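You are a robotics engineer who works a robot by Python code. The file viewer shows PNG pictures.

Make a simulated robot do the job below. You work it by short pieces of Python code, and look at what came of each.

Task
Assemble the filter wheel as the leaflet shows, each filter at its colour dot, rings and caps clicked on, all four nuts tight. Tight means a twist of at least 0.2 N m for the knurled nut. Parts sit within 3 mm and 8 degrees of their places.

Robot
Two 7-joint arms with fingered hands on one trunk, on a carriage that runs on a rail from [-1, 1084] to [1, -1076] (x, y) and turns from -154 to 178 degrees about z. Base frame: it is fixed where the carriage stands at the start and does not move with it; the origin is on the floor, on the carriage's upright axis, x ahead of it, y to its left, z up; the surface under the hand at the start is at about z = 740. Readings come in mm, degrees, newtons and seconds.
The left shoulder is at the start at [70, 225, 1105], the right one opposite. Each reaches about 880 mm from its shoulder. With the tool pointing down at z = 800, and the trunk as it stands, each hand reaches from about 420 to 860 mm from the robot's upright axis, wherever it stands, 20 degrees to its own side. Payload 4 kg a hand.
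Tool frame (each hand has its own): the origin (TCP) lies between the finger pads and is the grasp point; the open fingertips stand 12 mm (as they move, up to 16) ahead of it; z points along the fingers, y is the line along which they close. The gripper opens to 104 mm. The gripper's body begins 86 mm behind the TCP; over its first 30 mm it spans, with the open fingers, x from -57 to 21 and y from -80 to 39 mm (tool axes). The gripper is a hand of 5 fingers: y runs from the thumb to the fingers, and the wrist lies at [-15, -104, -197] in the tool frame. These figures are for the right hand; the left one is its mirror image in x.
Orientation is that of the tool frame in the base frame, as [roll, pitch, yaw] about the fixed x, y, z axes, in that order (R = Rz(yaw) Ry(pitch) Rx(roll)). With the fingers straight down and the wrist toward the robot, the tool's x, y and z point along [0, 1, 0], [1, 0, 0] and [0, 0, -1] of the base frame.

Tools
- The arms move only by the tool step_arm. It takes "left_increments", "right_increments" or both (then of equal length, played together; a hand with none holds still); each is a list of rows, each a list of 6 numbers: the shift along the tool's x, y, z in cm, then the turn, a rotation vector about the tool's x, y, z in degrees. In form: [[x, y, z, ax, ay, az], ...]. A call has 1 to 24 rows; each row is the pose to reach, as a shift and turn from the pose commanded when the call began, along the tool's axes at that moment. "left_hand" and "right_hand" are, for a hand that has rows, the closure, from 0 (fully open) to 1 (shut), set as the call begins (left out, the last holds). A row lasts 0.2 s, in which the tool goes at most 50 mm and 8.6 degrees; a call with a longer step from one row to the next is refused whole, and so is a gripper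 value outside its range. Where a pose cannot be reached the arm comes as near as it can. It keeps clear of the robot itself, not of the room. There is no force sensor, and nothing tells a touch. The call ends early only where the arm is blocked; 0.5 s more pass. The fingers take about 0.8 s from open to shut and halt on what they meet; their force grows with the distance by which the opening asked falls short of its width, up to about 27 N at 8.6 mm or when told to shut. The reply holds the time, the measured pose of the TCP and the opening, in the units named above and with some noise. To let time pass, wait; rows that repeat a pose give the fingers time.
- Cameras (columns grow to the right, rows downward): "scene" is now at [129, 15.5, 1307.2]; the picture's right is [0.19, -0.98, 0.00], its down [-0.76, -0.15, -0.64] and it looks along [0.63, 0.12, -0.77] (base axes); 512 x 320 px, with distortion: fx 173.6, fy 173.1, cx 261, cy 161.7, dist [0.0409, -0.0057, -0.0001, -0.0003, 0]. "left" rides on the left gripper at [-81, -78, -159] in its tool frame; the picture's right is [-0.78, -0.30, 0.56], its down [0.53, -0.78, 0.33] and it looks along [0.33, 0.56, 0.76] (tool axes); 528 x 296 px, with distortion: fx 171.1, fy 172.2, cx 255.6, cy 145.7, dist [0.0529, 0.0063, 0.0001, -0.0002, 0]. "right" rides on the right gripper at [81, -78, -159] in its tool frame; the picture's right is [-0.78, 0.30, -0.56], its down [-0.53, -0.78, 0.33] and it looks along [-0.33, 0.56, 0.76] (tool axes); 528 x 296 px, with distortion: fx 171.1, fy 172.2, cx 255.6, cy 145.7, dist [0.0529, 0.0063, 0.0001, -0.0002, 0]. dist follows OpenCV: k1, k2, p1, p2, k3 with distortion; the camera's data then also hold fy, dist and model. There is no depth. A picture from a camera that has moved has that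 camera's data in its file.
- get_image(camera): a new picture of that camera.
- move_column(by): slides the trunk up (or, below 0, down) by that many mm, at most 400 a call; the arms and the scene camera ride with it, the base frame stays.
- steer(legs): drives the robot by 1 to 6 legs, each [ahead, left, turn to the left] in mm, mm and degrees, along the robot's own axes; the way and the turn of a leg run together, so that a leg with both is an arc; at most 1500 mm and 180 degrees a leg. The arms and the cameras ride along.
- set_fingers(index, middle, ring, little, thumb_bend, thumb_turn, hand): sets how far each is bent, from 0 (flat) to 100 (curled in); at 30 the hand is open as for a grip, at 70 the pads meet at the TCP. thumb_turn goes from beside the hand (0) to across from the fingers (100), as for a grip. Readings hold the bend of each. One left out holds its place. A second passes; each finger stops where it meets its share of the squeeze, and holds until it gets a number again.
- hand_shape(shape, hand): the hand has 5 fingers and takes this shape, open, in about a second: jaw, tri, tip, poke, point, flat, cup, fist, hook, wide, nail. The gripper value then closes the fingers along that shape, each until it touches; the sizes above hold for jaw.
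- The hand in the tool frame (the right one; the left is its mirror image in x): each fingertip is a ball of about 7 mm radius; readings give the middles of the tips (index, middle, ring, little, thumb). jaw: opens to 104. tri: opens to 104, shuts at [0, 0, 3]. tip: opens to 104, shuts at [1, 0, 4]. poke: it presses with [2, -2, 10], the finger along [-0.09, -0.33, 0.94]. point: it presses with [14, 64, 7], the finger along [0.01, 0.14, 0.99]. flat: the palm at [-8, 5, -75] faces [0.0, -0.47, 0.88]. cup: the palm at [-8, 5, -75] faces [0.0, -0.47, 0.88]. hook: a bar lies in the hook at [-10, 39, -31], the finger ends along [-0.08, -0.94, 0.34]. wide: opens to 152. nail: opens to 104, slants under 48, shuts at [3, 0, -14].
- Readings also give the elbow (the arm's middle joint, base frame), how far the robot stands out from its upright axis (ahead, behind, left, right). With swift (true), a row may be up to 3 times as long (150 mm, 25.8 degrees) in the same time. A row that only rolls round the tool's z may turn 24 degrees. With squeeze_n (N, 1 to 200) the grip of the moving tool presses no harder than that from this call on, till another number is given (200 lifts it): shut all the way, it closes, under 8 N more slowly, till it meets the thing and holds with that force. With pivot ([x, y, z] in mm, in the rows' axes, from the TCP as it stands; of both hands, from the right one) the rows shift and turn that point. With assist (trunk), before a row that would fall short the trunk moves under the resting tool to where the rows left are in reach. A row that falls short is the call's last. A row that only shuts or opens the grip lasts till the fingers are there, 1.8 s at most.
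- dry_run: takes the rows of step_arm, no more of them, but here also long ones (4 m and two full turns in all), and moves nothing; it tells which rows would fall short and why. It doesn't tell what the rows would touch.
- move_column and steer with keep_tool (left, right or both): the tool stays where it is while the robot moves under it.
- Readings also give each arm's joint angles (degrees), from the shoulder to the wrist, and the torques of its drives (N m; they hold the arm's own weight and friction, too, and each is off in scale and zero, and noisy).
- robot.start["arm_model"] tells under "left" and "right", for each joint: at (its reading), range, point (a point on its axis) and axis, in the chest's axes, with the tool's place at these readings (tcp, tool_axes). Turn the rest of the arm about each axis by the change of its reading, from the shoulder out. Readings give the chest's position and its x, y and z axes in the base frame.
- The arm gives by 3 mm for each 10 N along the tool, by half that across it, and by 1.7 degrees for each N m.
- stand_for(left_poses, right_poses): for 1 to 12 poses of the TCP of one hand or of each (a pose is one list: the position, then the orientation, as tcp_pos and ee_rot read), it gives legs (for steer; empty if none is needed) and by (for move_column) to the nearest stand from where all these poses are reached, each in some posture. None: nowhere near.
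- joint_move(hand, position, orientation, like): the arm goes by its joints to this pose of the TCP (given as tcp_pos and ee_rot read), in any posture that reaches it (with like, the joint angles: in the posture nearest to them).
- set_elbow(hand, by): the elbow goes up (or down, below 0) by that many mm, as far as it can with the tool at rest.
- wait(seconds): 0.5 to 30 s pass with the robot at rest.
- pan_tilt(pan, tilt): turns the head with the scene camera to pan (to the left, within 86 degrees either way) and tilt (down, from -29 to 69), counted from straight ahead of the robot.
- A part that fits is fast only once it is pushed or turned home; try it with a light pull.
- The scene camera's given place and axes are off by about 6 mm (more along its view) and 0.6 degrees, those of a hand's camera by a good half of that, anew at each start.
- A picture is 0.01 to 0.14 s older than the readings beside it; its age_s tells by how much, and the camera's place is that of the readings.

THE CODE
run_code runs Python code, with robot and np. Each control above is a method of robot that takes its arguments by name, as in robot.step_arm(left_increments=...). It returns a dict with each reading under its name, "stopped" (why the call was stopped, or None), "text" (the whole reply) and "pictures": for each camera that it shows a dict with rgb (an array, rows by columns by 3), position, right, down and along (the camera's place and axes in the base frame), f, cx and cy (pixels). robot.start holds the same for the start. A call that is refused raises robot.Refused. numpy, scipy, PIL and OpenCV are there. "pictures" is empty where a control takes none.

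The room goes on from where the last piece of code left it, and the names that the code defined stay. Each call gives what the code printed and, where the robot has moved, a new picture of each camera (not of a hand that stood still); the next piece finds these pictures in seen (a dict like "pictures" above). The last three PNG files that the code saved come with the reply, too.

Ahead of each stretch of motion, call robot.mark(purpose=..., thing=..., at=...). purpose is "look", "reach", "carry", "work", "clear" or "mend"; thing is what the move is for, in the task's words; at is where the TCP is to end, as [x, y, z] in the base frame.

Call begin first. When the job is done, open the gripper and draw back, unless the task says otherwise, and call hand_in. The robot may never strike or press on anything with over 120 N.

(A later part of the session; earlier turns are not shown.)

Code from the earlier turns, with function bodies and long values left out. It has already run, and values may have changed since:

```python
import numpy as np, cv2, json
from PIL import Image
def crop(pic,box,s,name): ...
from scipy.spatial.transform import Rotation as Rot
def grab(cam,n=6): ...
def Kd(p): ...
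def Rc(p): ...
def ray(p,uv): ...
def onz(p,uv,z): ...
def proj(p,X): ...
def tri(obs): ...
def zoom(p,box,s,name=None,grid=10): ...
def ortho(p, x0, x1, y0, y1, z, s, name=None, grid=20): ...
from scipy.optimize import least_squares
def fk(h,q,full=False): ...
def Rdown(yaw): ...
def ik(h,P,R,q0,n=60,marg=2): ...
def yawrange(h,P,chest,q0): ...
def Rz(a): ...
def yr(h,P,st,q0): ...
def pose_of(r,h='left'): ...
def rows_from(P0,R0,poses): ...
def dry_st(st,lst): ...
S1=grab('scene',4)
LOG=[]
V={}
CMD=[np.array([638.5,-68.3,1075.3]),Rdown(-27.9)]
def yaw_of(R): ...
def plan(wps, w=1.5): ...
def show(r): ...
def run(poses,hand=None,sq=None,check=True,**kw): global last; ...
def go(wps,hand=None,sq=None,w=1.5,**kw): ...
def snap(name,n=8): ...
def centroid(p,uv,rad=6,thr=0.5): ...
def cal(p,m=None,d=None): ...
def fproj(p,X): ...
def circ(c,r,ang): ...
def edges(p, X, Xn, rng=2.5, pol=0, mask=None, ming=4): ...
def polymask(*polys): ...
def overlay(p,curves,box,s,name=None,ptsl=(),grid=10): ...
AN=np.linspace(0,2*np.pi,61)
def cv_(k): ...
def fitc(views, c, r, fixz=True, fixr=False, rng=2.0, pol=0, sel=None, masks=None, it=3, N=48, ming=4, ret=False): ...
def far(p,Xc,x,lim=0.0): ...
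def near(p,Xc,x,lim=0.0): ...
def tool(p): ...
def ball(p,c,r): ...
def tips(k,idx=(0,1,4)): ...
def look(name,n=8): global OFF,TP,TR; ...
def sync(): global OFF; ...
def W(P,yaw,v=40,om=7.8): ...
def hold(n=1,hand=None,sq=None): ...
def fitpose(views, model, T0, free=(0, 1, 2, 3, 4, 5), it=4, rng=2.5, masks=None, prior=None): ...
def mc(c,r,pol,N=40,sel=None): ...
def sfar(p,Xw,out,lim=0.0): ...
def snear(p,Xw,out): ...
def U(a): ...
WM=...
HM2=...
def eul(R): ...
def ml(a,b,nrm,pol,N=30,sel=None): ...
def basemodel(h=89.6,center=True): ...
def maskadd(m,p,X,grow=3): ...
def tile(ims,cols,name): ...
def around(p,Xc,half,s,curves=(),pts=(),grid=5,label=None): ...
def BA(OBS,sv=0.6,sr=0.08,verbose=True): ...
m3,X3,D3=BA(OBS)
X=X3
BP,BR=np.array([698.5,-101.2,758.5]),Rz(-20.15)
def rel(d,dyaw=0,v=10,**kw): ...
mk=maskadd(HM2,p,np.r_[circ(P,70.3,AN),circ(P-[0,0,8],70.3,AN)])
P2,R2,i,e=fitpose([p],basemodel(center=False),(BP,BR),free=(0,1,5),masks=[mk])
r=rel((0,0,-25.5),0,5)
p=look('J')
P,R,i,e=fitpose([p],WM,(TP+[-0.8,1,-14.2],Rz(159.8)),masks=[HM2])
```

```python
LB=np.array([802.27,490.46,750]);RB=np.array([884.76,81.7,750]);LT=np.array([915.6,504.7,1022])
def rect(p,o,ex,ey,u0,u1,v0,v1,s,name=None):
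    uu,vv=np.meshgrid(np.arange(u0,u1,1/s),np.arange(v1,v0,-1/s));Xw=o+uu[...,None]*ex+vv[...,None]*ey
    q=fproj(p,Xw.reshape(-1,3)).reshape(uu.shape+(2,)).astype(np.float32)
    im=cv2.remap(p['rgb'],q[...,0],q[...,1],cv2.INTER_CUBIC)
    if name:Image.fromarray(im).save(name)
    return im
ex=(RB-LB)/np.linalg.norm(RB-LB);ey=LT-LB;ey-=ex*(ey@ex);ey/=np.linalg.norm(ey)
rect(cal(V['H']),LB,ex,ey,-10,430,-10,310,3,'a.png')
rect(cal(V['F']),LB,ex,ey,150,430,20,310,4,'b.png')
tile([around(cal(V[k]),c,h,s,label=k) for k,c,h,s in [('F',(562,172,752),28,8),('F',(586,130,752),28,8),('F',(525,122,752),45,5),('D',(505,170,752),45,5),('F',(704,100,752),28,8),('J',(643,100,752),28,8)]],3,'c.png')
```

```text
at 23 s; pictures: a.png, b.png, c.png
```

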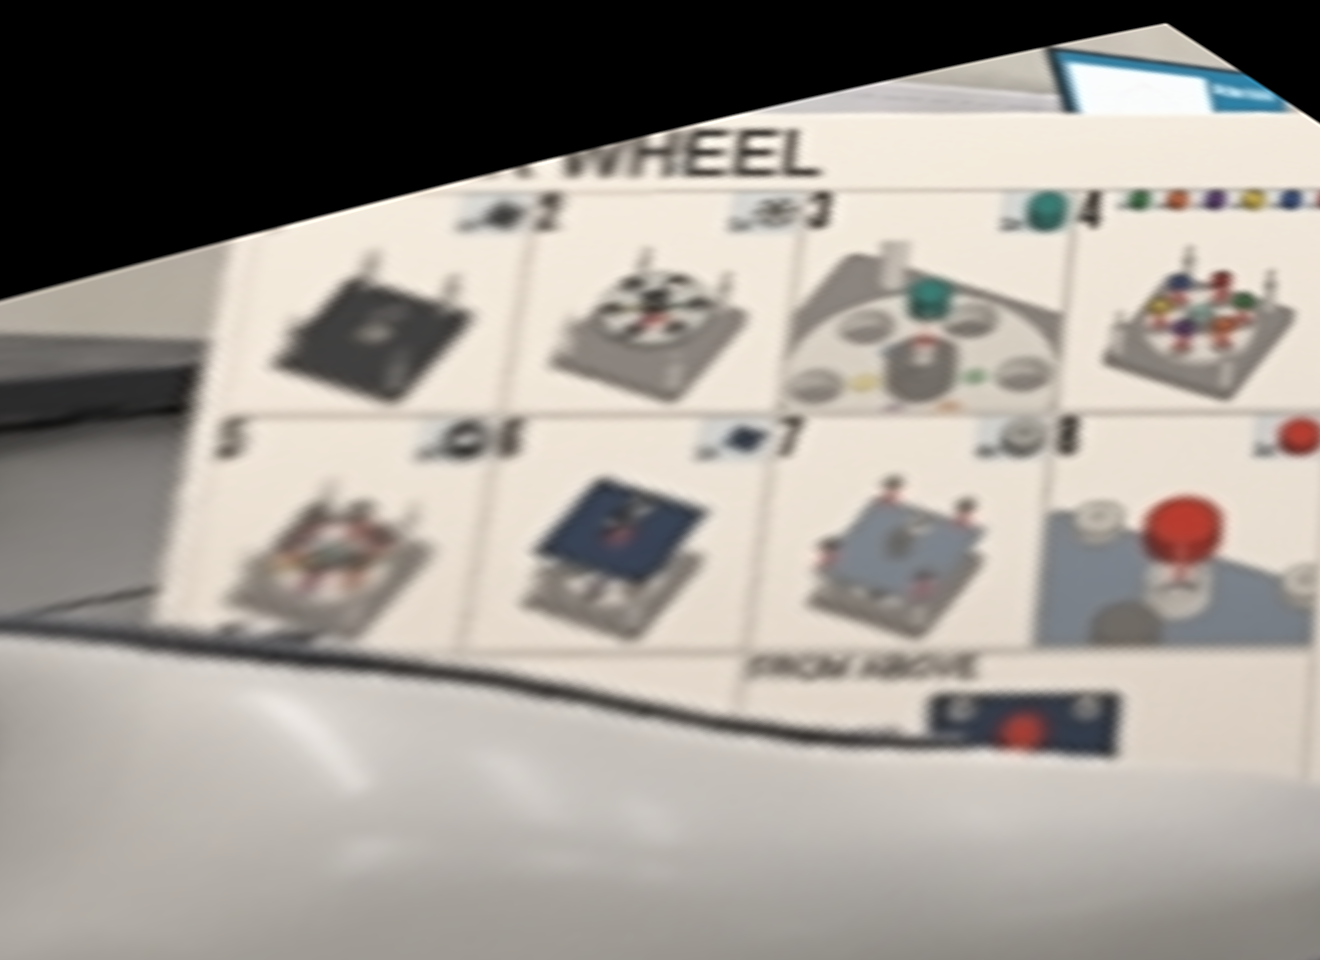

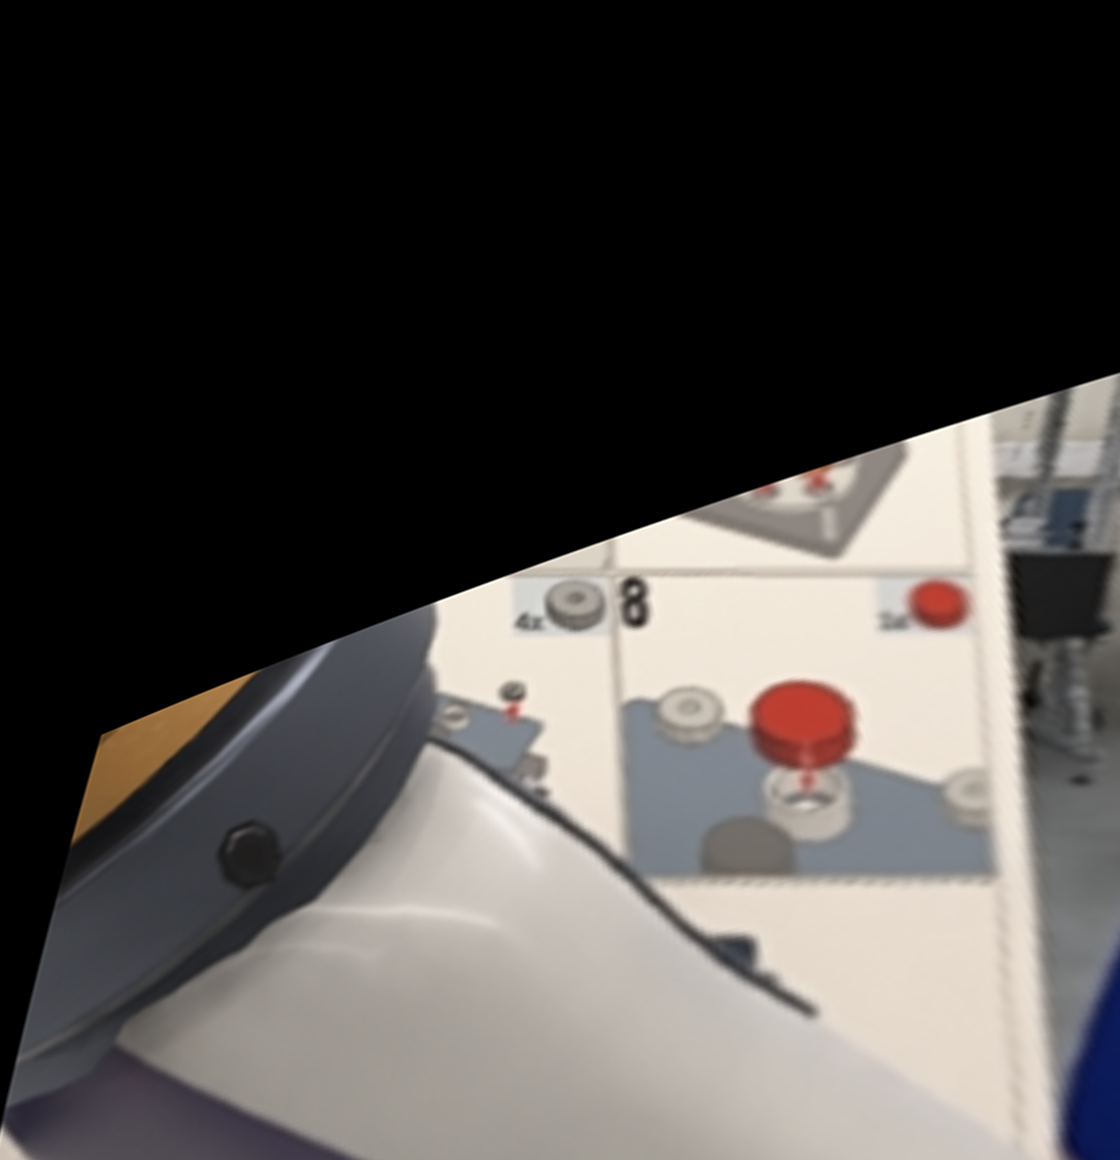

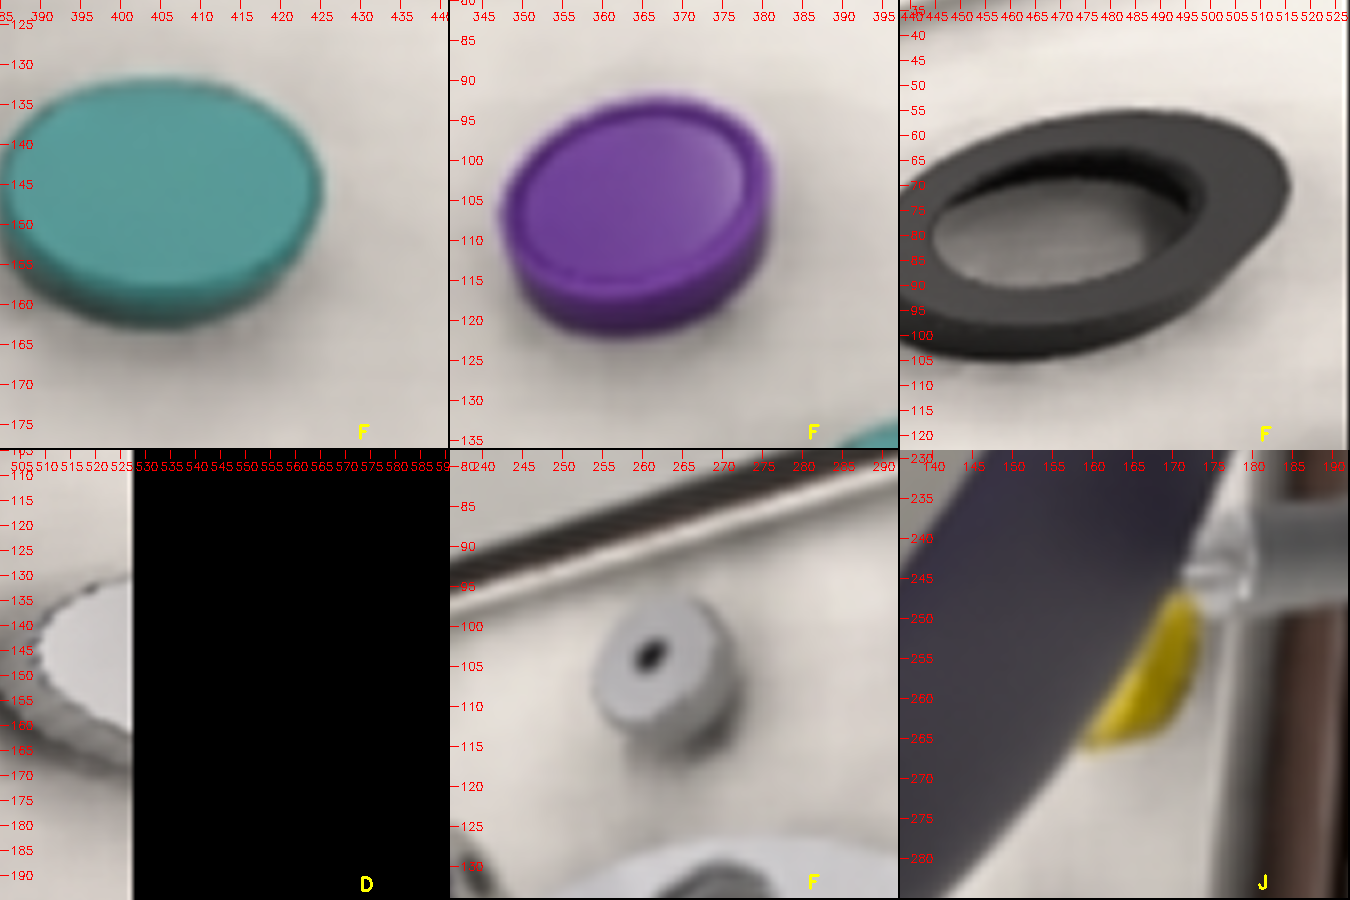

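```python
def fitcyl(views,c,r,zt,zb,free=(0,1,2,3),pol=1,rng=2.5,masks=None,it=4,N=60,ming=4,topnear=False):
    # x=[cx,cy,r,zt,zb]; silhouette: far half of the top, near half of the bottom
    x=np.array([c[0],c[1],r,zt,zb],float);free=list(free);ang=np.linspace(0,2*np.pi,N,endpoint=False)
    for k in range(it):
        data=[]
        for j,p in enumerate(views):
            d=x[:2]-p['position'][:2];L=np.linalg.norm(d);d=d/L;co=np.cos(ang)*d[0]+np.sin(ang)*d[1]
            for zi,selm in ((3,co>-x[2]/L+0.08),(4,co<-x[2]/L-0.08)):
                cc=(x[0],x[1],x[zi]);e,n,ok=edges(p,circ(cc,x[2],ang),circ(cc,x[2]+1,ang),rng if k<2 else 1.25,pol,None if masks is None else masks[j],ming)
                ok&=selm
                if ok.any():data.append((p,zi,e[ok],n[ok],ang[ok]))
        def res(y):
            z=x.copy();z[free]=y
            return np.concatenate([((fproj(p,circ((z[0],z[1],z[zi]),z[2],a))-e)*n).sum(1) for p,zi,e,n,a in data])
        s=least_squares(res,x[free],loss='cauchy',f_scale=0.3);x[free]=s.x
    return x,(len(s.fun),round(float(np.median(np.abs(s.fun))),2)),[d[2] for d in data]
def cylc(x): return [circ((x[0],x[1],x[3]),x[2],AN),circ((x[0],x[1],x[4]),x[2],AN)]
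vs=[cv_(k) for k in ('C','D','F','L0','L1')]
ims=[]
for nm,c,r0,pol in [('teal',(562,172),11.5,1),('purple',(586,130),12.7,1),('yellow',(643.6,100.4),12.7,(0,0,1)),('ring',(525,122),17,1)]:
    c=onz(cv_('C'),{'teal':(401.5,165),'purple':(371.3,131.5),'yellow':(324.7,119),'ring':(447,118)}[nm],755)
    x,i,e=fitcyl(vs if nm!='ring' else vs[:4],c,r0,755,746,free=(0,1,2,3,4),pol=pol,rng=3.5);print(nm,x,i)
    ims+=[around(q,(x[0],x[1],752),h,220/h,cylc(x),label=nm) for q,h in [(vs[2],44 if nm=='ring' else 25)]]
tile(ims,2,'a.png')
```

```text
teal [567.39 168.88  11.06 756.3  744.99] (227, 0.11)
purple [590.53 127.79  12.45 756.   744.86] (263, 0.1)
yellow [643.94 100.55  12.03 756.07 744.13] (286, 0.09)
ring [531.24 121.04  16.29 756.02 745.55] (230, 0.12)
at 23 s; pictures: a.png
```

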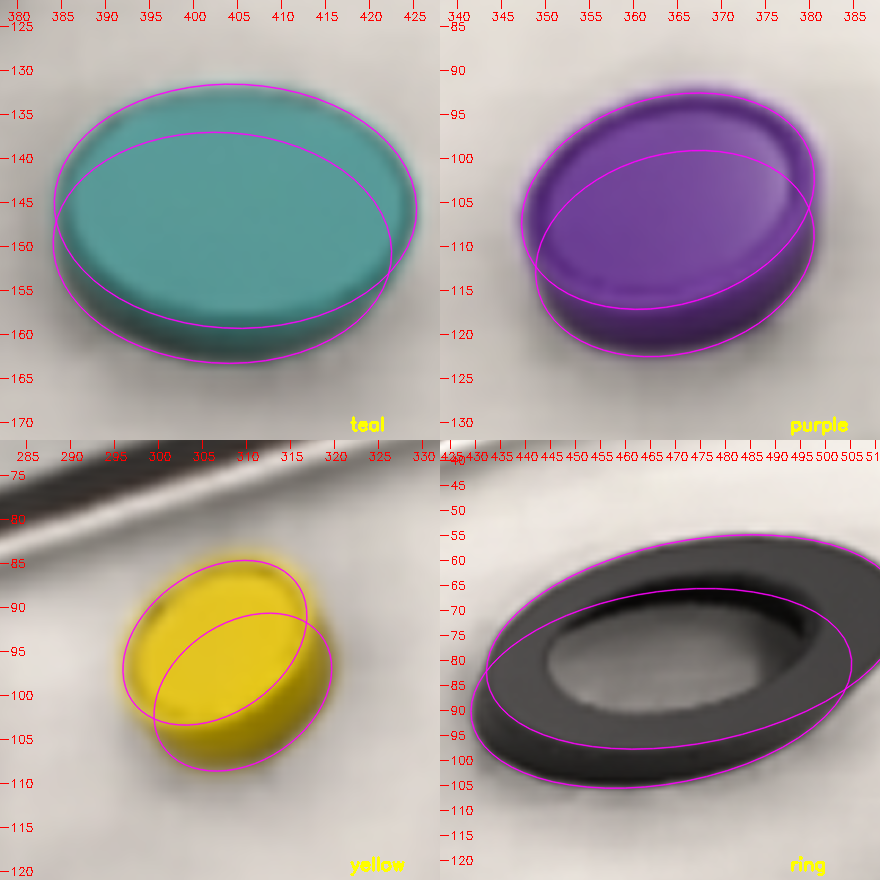

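```python
ZT=745.0
robot.mark(purpose='clear',thing='wheel',at=[699,-101,855])
OFF=np.array([0.2,-0.4,1.0])
r=run([(CMD[0]+[0,0,1.5],CMD[1])]*2,hand=0.5,check=False)
robot.mark(purpose='reach',thing='teal cap',at=[567.4,168.9,757.5])
r=go([W((699,-101,856),12,30),W((635,30,856),12,42),W((567.4,168.9,815),12,42),W((567.4,168.9,783),12,20)])
p=look('K');sync()
x,i,e=fitcyl([p],(567.4,168.9),11.06,756.3,745,free=(0,1),masks=[HM2]);print(x,i)
overlay(p,cylc(x)+tips('K'),(200,110,340,240),7,'a.png',e)
print(r['left_fingertips'])
```

```text
t 24.3 tcp [ 698.9 -101.9  784.9] yaw 12.2 rot [-179.9, 0.2, 102.2] cmd [ 699.67 -101.63  785.13] w 50.6  
t 27.9 tcp [566.5 169.1 782.7] yaw 12.1 rot [179.9, 0.1, 102.1] cmd [567.2 169.3 782. ] w 52.6  
K true [566.39 168.88 782.13] yaw 12.04 tilt [ 0.04 -0.  ] true-cmd [-0.81 -0.42  0.13]
Traceback (most recent call last):
  File "code30", line 9, in <module>
    x,i,e=fitcyl([p],(567.4,168.9),11.06,756.3,745,free=(0,1),masks=[HM2]);print(x,i)
          ~~~~~~^^^^^^^^^^^^^^^^^^^^^^^^^^^^^^^^^^^^^^^^^^^^^^^^^^^^^^^^^^
  File "code29", line 16, in fitcyl
    s=least_squares(res,x[free],loss='cauchy',f_scale=0.3);x[free]=s.x
  File "code29", line 15, in res
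    return np.concatenate([((fproj(p,circ((z[0],z[1],z[zi]),z[2],a))-e)*n).sum(1) for p,zi,e,n,a in data])
           ~~~~~~~~~~~~~~^^^^^^^^^^^^^^^^^^^^^^^^^^^^^^^^^^^^^^^^^^^^^^^^^^^^^^^^^^^^^^^^^^^^^^^^^^^^^^^^^
ValueError: need at least one array to concatenate
at 28 s; pictures: scene, left
```

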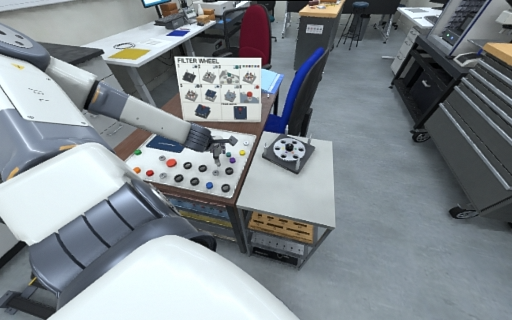

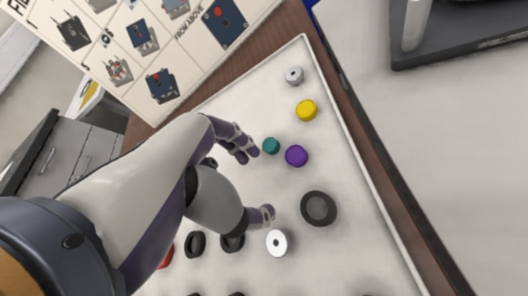

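```python
cur=[]
for x in [(567.39,168.88,11.06,756.3,745),(590.53,127.79,12.45,756,745),(643.94,100.55,12.4,756,745),(531.24,121.04,16.29,756,745),(703.9,100.6,12,759,745)]:cur+=cylc(x)
overlay(p,cur,(190,40,370,280),5,'a.png')
print(onz(p,(271,145),756),onz(p,(296,155),756),onz(p,(277,242),759))
q=seen['scene'];zoom(q,(190,120,260,200),12,'b.png');zoom(S1,(190,120,260,200),12,'c.png')
```

```text
[613.69 154.52 756.  ] [588.95 126.28 756.  ] [507.42 167.03 759.  ]
at 28 s; pictures: a.png, b.png, c.png
```

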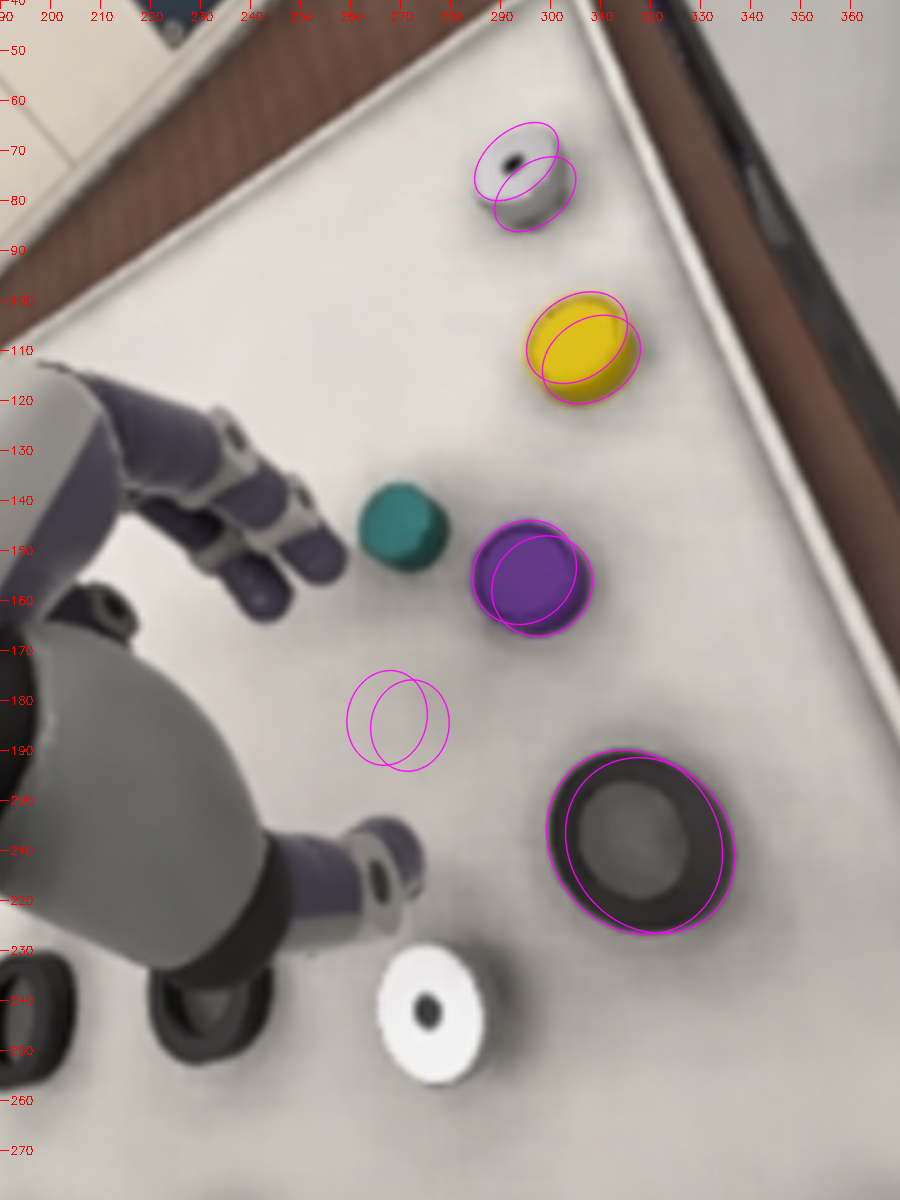

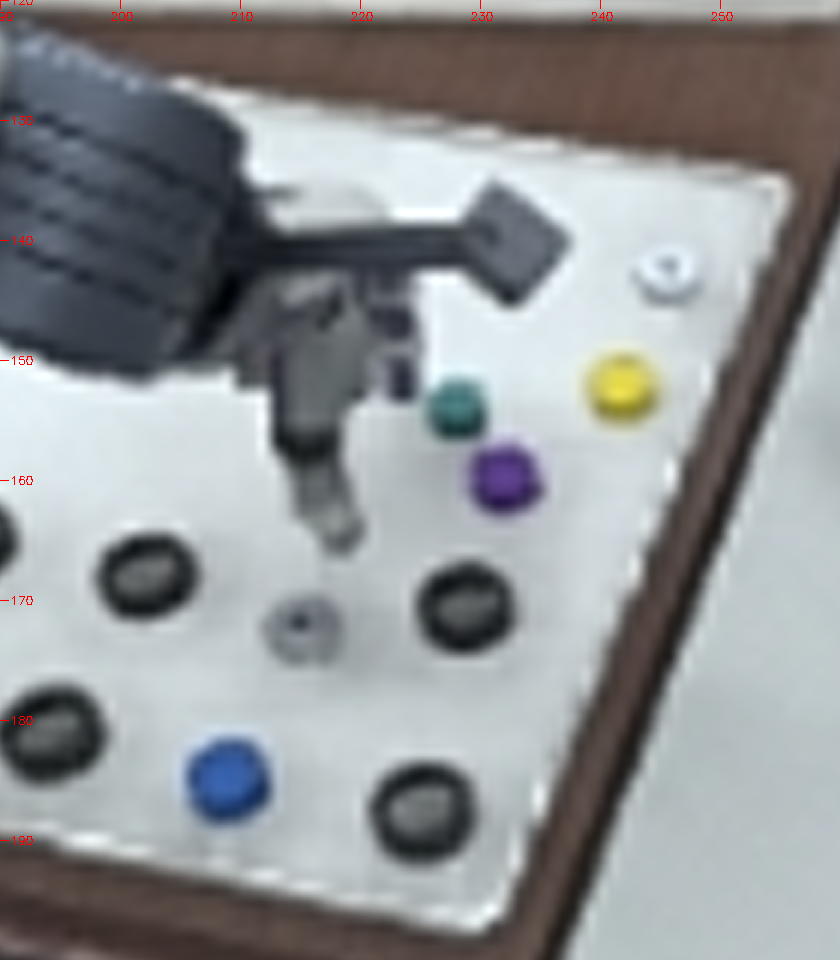

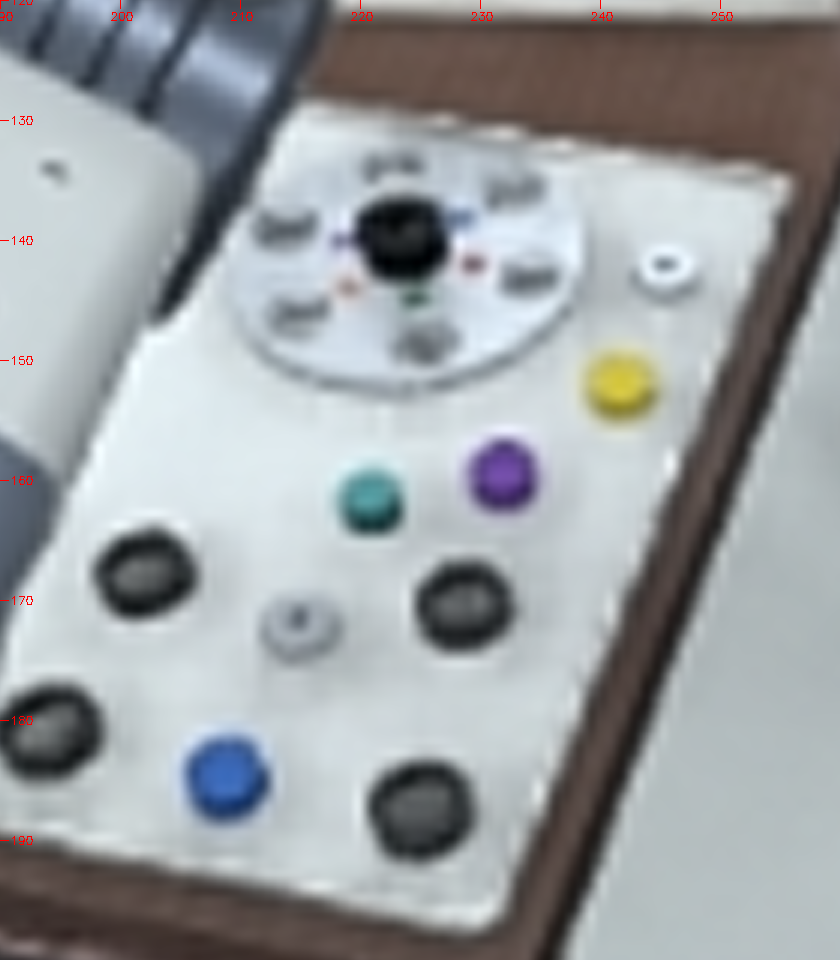

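```python
x,i,e=fitcyl([p],(613.7,154.5),11.06,756.3,745,free=(0,1));print(x,i)
x2,i,e=fitcyl([p],(613.7,154.5),11.06,756.3,745,free=(0,1,2,3));print(x2,i)
robot.mark(purpose='reach',thing='teal cap',at=[x[0],x[1],757.5])
r=go([W((x[0],x[1],776),-15,20)],hand=0.6)
p=look('K2');sync()
x,i,e=fitcyl([p],x[:2],11.06,756.3,745,free=(0,1),masks=[HM2]);print(x,i)
overlay(p,cylc(x)+tips('K2'),(200,110,340,240),7,'a.png',e)
print(r['left_fingertips'])
```

```text
[616.2  157.71  11.06 756.3  745.  ] (57, 0.2)
[616.2  157.66  10.77 756.25 745.  ] (57, 0.06)
t 29.5 tcp [616.6 158.  776.4] yaw -14.8 rot [179.9, 0.1, 75.2] cmd [617.02 158.14 775.87] w 41.1  
K2 true [617.11 158.3  778.03] yaw -14.96 tilt [-0.06  0.03] true-cmd [0.09 0.16 2.16]
[616.64 159.46  11.06 756.3  745.  ] (12, 0.47)
[[-9.2, 27.7, 3.7], [9.5, 28.4, 2.4], [25.0, -6.7, -55.3], [36.9, -8.4, -62.2], [-0.4, -29.3, 2.4]]
at 29 s; pictures: scene, left, a.png
```

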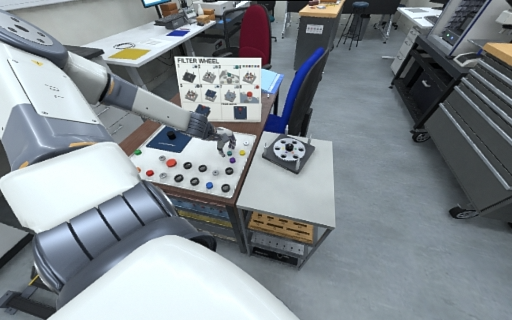

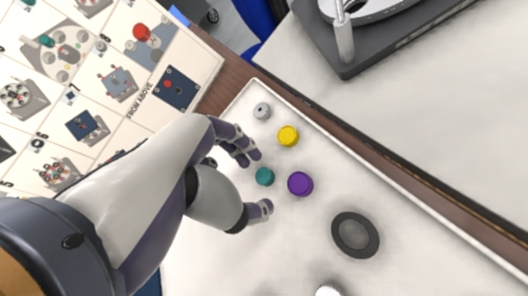

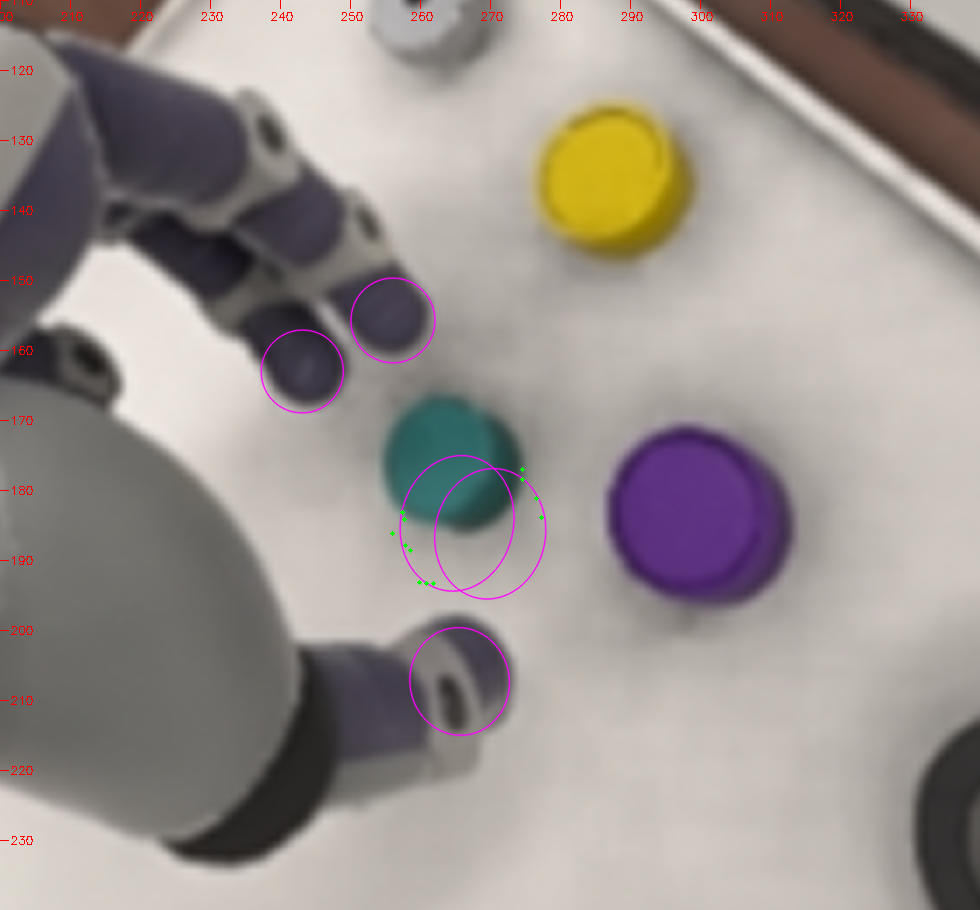

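```python
c0=onz(p,(262.5,175.5),756.3);x,i,e=fitcyl([p],c0,11.06,756.3,745,free=(0,1));print(c0,x,i)
p=look('K3')
x,i,e=fitcyl([p],x,11.06,756.3,745,free=(0,1));print(x,i)
x2,i,e=fitcyl([p],x,11.06,756.3,745,free=(0,1,2,3));print(x2,i)
for c in [(590.53,127.79),(643.94,100.55)]: print(fitcyl([p],c,12.45,756,745,free=(0,1),pol=(0.2,0.5,1))[:2])
overlay(p,cylc(x)+tips('K3'),(220,130,320,220),9,'a.png',e)
```

```text
[627.44 155.63 756.3 ] [627.96 155.91  11.06 756.3  745.  ] (57, 0.1)
K3 true [617.11 158.3  778.03] yaw -14.96 tilt [-0.06  0.03] true-cmd [0.09 0.16 2.16]
[627.95 155.91  11.06 756.3  745.  ] (57, 0.11)
[628.02 155.97  11.   756.02 745.  ] (57, 0.07)
(array([591.5 , 128.66,  12.45, 756.  , 745.  ]), (56, 0.13))
(array([644.7 , 101.38,  12.45, 756.  , 745.  ]), (58, 0.13))
at 29 s; pictures: a.png
```

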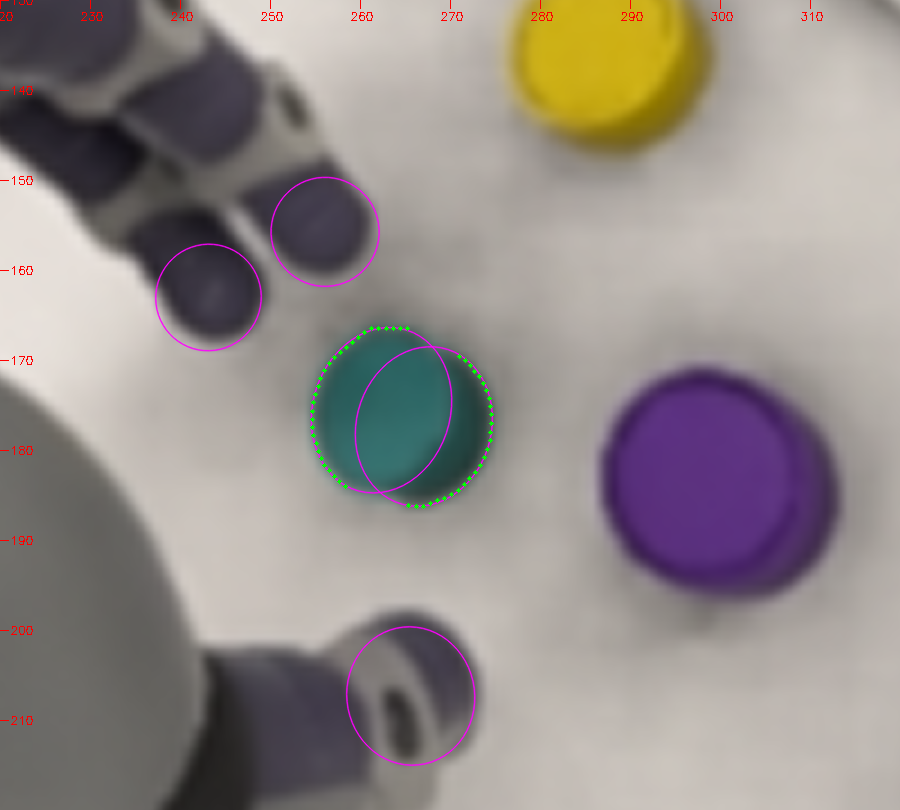

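```python
def look(name,n=8,q=False):
    global TP,TR
    p=snap(name,n);TP,TR=tool(p)
    dz=0.7*(p['read']['left_tcp_pos'][2]-TP[2]);p['position']=p['position']+[0,0,dz];TP=TP+[0,0,dz]
    if not q:print(name,'true',TP,'yaw %.2f'%yaw_of(TR),'tilt',np.degrees(TR[:2,2]),'true-cmd',TP-CMD[0],'dz %.2f'%dz)
    return cal(p)
p=look('K3');sync()
x,i,e=fitcyl([p],x,11.06,756.2,745,free=(0,1));print(x,i)
tg=np.array([x[0],x[1],0])-0.6*U(-15)
r=go([W(tg+[0,0,773],-15,12),W(tg+[0,0,757.8],-15,8)],w=1)
p=look('K4');print(r['left_fingertips'])
x,i,e=fitcyl([p],x,11.06,756.2,745,free=(0,1),masks=[HM2]);print(x,i,TR.T@(np.r_[x[:2],756.2]-TP))
overlay(p,cylc(x)+tips('K4'),(220,130,320,220),9,'a.png',e)
```

```text
K3 true [617.11 158.3  776.89] yaw -14.96 tilt [-0.06  0.03] true-cmd [0.09 0.16 1.02] dz -1.14
[627.34 155.56  11.06 756.2  745.  ] (57, 0.14)
t 30.8 tcp [627.4 154.6 757. ] yaw -14.8 rot [179.9, 0.2, 75.2] cmd [626.67 155.55 756.78] w 41.8  
K4 true [627.09 155.85 756.73] yaw -14.82 tilt [-0.05 -0.11] true-cmd [ 0.42  0.3  -0.05] dz 0.62
[[-9.2, 27.7, 3.7], [9.5, 28.4, 2.4], [25.0, -6.7, -55.3], [36.9, -8.4, -62.2], [-0.4, -29.3, 2.4]]
[627.99 155.75  11.06 756.2  745.  ] (41, 0.1) [0.13 0.9  0.53]
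at 31 s; pictures: scene, left, a.png
```

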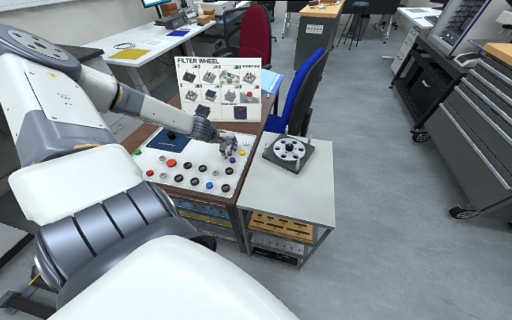

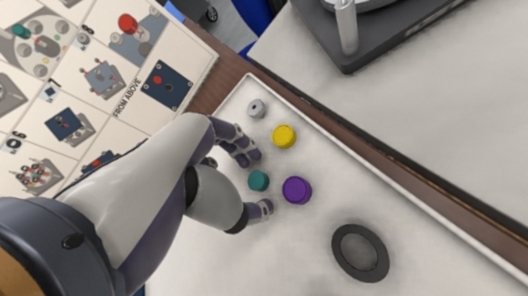

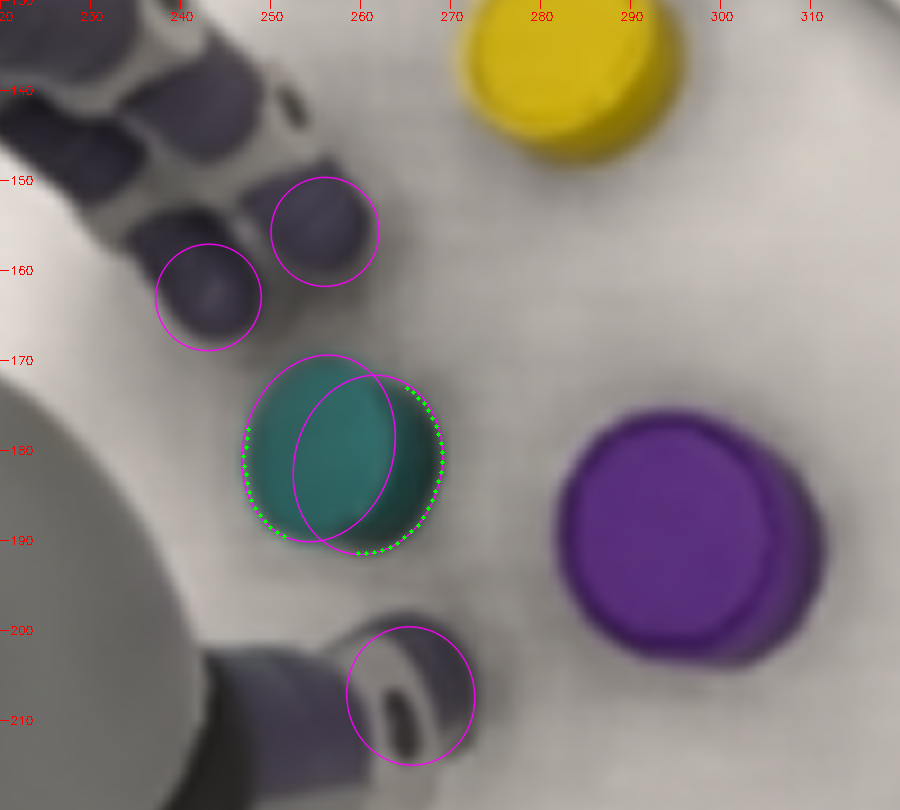

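```python
r=hold(1,1.0,10);print(r['left_fingertips'])
p=look('K5');sync()
ims=[overlay(p,cylc(x),(230,150,290,210),11)]
robot.mark(purpose='carry',thing='teal cap onto the axle',at=[699,-101,799])
r=go([(CMD[0]+[0,0,15],CMD[1],12),W((630,140,820),-15,35),W((660,40,858),-15,40),W((698.8,-100.9,858),-15,40),W((698.8,-100.9,815),-15,18)])
p=look('M');sync();print(r['left_fingertips'])
ims.append(overlay(p,[],(230,150,290,210),11));tile(ims,2,'a.png')
zoom(p,(190,90,370,270),6,'b.png')
```

```text
t 31.7 tcp [625.9 154.8 758.5] yaw -14.8 rot [-180.0, 0.2, 75.2] cmd [626.67 155.55 756.78] w 14.7  
[[-9.4, 15.1, 4.2], [8.7, 15.3, 3.9], [25.0, -6.7, -55.3], [36.9, -8.4, -62.2], [0.1, -18.3, 3.9]]
K5 true [625.24 155.4  758.  ] yaw -14.88 tilt [-0.19 -0.13] true-cmd [-1.42 -0.15  1.22] dz 1.16
t 34.7 tcp [699.7 -99.6 813.4] yaw -14.8 rot [179.9, 0.1, 75.2] cmd [ 700.22 -100.75  813.78] w 13.5  
M true [ 700.4  -101.64  813.25] yaw -14.80 tilt [-0.07 -0.08] true-cmd [ 0.18 -0.89 -0.53] dz 0.36
[[-9.2, 13.8, 3.4], [10.0, 14.1, 3.4], [24.8, -4.7, -64.8], [37.6, -5.4, -70.5], [0.6, -15.6, 3.1]]
at 35 s; pictures: scene, left, a.png, b.png
```

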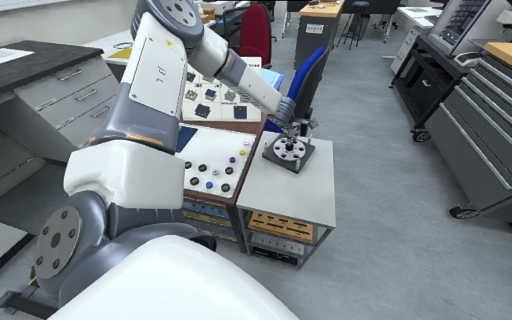

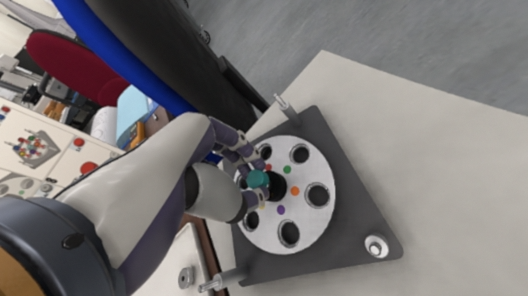

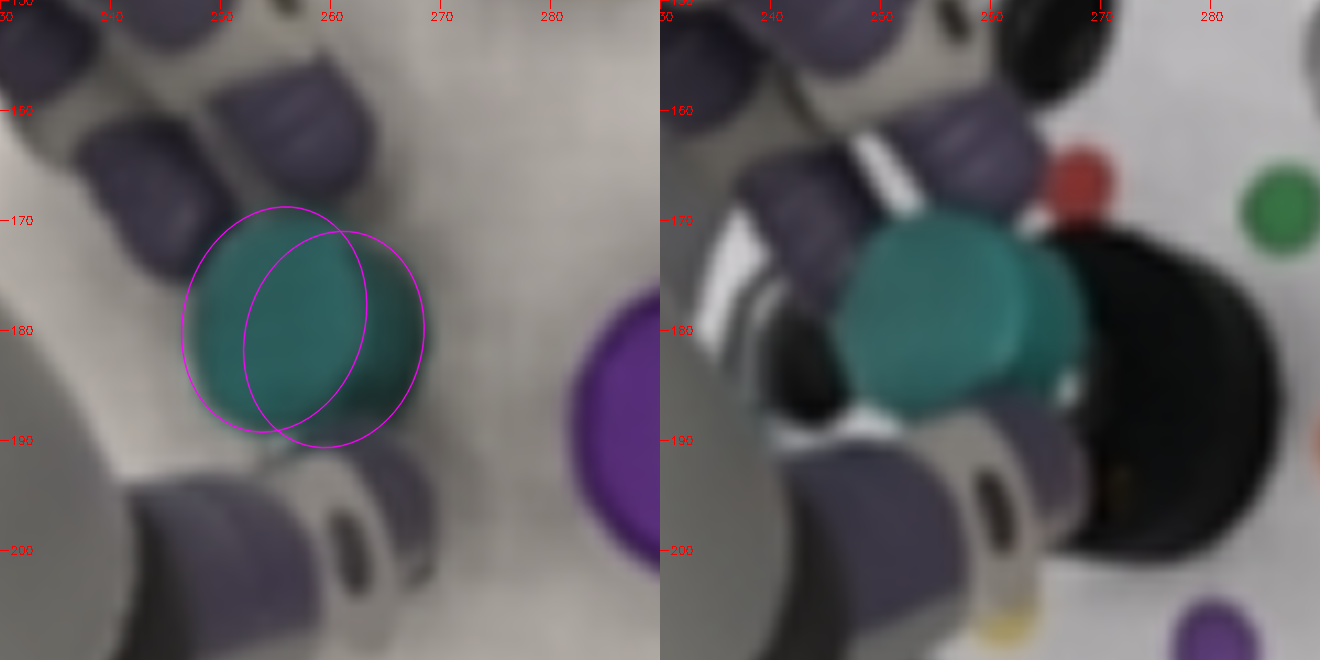

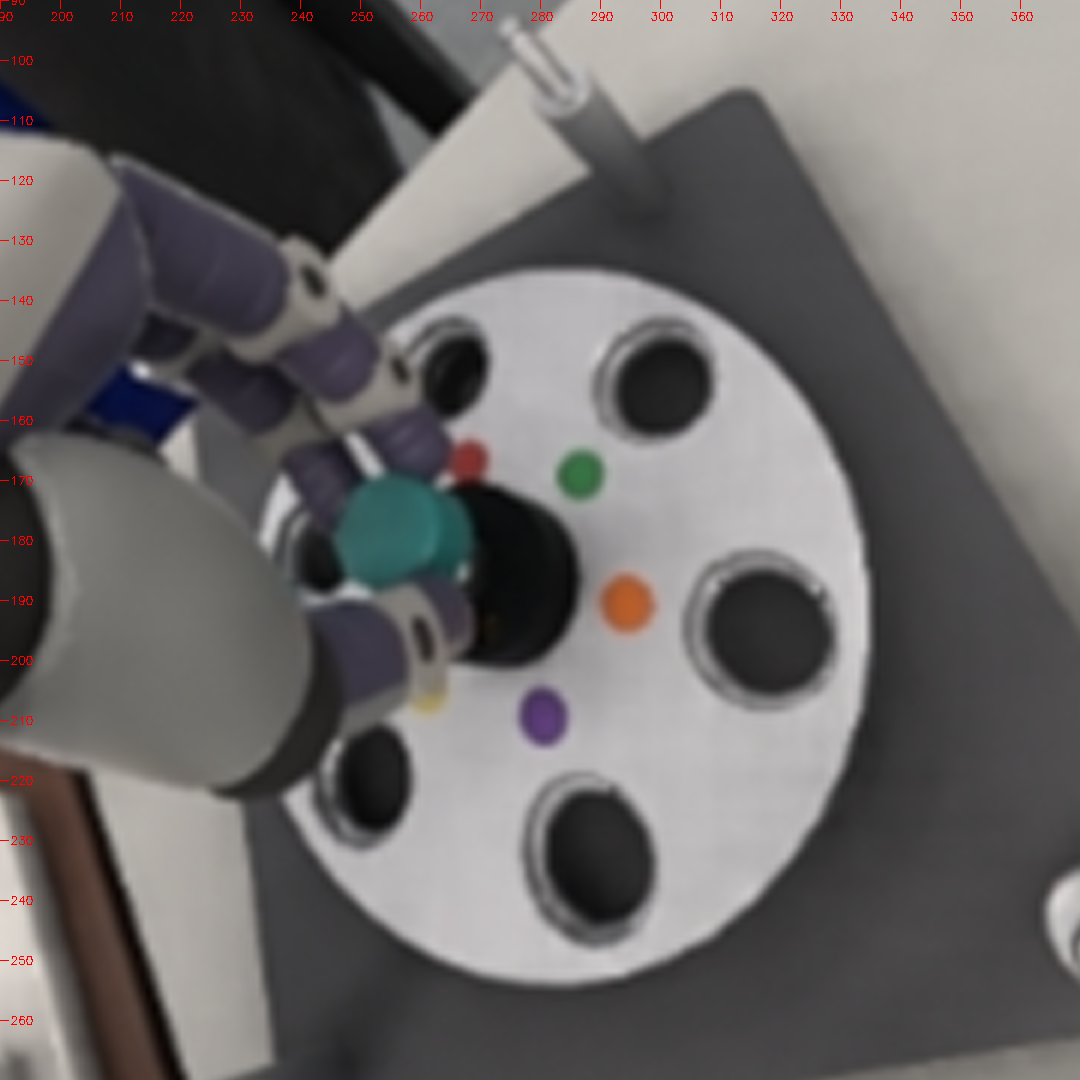

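```python
def cylpts(x,r,h,ang,top):
    Rt=Rot.from_rotvec(np.radians([x[3],x[4],0])).as_matrix()
    return (np.c_[r*np.cos(ang),r*np.sin(ang),np.full(len(ang),h/2 if top else -h/2)])@Rt.T+x[:3]
def fitheld(p,c,r,h,pol,mask=None,sz=0.5,st=8,rng=2.5,ming=3,extra=(),tilt0=(0,0)):
    # c: centre of the cylinder's middle; returns x=[cx,cy,cz,tx,ty]
    x=np.r_[c,tilt0].astype(float);x0=x.copy();ang=np.linspace(0,2*np.pi,72,endpoint=False)
    for k in range(4):
        d=x[:2]-p['position'][:2];L=np.linalg.norm(d);d=d/L;co=np.cos(ang)*d[0]+np.sin(ang)*d[1];data=[]
        for rr,top,selm,pl in [(r,True,co>-r/L+0.1,pol),(r,False,co<-r/L-0.1,pol)]+[(a,b,{'all':co>-9,'far':co>0.1,'near':co<-0.25}[s_],pl_) for a,b,s_,pl_ in extra]:
            e,n,ok=edges(p,cylpts(x,rr,h,ang,top),cylpts(x,rr+1,h,ang,top),rng if k<2 else 1.25,pl,mask,ming);ok&=selm
            if ok.any():data.append((rr,top,e[ok],n[ok],ang[ok]))
        def res(y): return np.r_[np.concatenate([((fproj(p,cylpts(y,rr,h,a,top))-e)*n).sum(1) for rr,top,e,n,a in data]),0.5*(y[2]-x0[2])/sz,0.5*(y[3:]-x0[3:])/st]
        s=least_squares(res,x,loss='cauchy',f_scale=0.3);x=s.x
    return x,(len(s.fun),round(float(np.median(np.abs(s.fun))),2)),[d[2] for d in data]
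def heldc(x,r,h): return [cylpts(x,r,h,AN,True),cylpts(x,r,h,AN,False)]
def chroma(c): c=np.array(c,float);return -(c-c.mean())
def setview(k):
    global TP,TR
    TP,TR=tool(V[k]);return cal(V[k])
THUMB=polymask([(236,190),(252,187),(259,183.5),(266,185),(271,191),(271,205),(236,215)])
ims=[]
for k,zz in (('K4',750.6),('K5',750.6),('M',None)):
    p=setview(k);c=TP+[0.9,0,-7];
    if zz:c[2]=zz
    x,i,e=fitheld(p,c,11.0,11.2,chroma((50,105,100)),None if k=='K4' else THUMB);print(k,x,i,'in tool',TR.T@(x[:3]-TP))
    ims.append(overlay(p,heldc(x,11,11.2),(240,160,276,196),12,None,e))
tile(ims,3,'a.png')
HM3=polymask([(0,190),(55,192),(180,108),(210,110),(244,126),(260,146),(268,160),(273,178),(272,200),(266,212),(245,222),(228,226),(205,220),(190,222),(160,280),(125,296),(0,296)])
WM2=WM[:-1]
P,R,i,e=fitpose([p],WM2,((698.8,-100.9,771.5),Rz(159.9)),masks=[HM3]);print('wheel',P,eul(R),i)
P,R,i,e=fitpose([p],WM2,((698.8,-100.9,771.5),Rz(159.9)),free=(0,1,2,5),masks=[HM3]);print('wheel',P,eul(R),i)
overlay(p,[m_[0]@R.T+P for m_ in WM2],(220,120,350,260),8,'b.png',e)
```

```text
K4 [632.31 158.71 743.1    5.82   0.36] (66, 0.12) in tool [ 4.12  4.33 13.62]
K5 [631.19 157.96 744.2    6.5   -1.67] (53, 0.12) in tool [ 4.04  5.13 13.78]
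M [ 703.16 -101.53  806.38   -1.07   -8.17] (51, 0.18) in tool [0.82 2.65 6.86]
wheel [ 700.09 -101.24  770.65] [  0.41   0.3  159.83] (289, 0.14)
wheel [ 700.13 -101.29  770.67] [  0.    0.  159.9] (290, 0.163)
at 35 s; pictures: a.png, b.png
```

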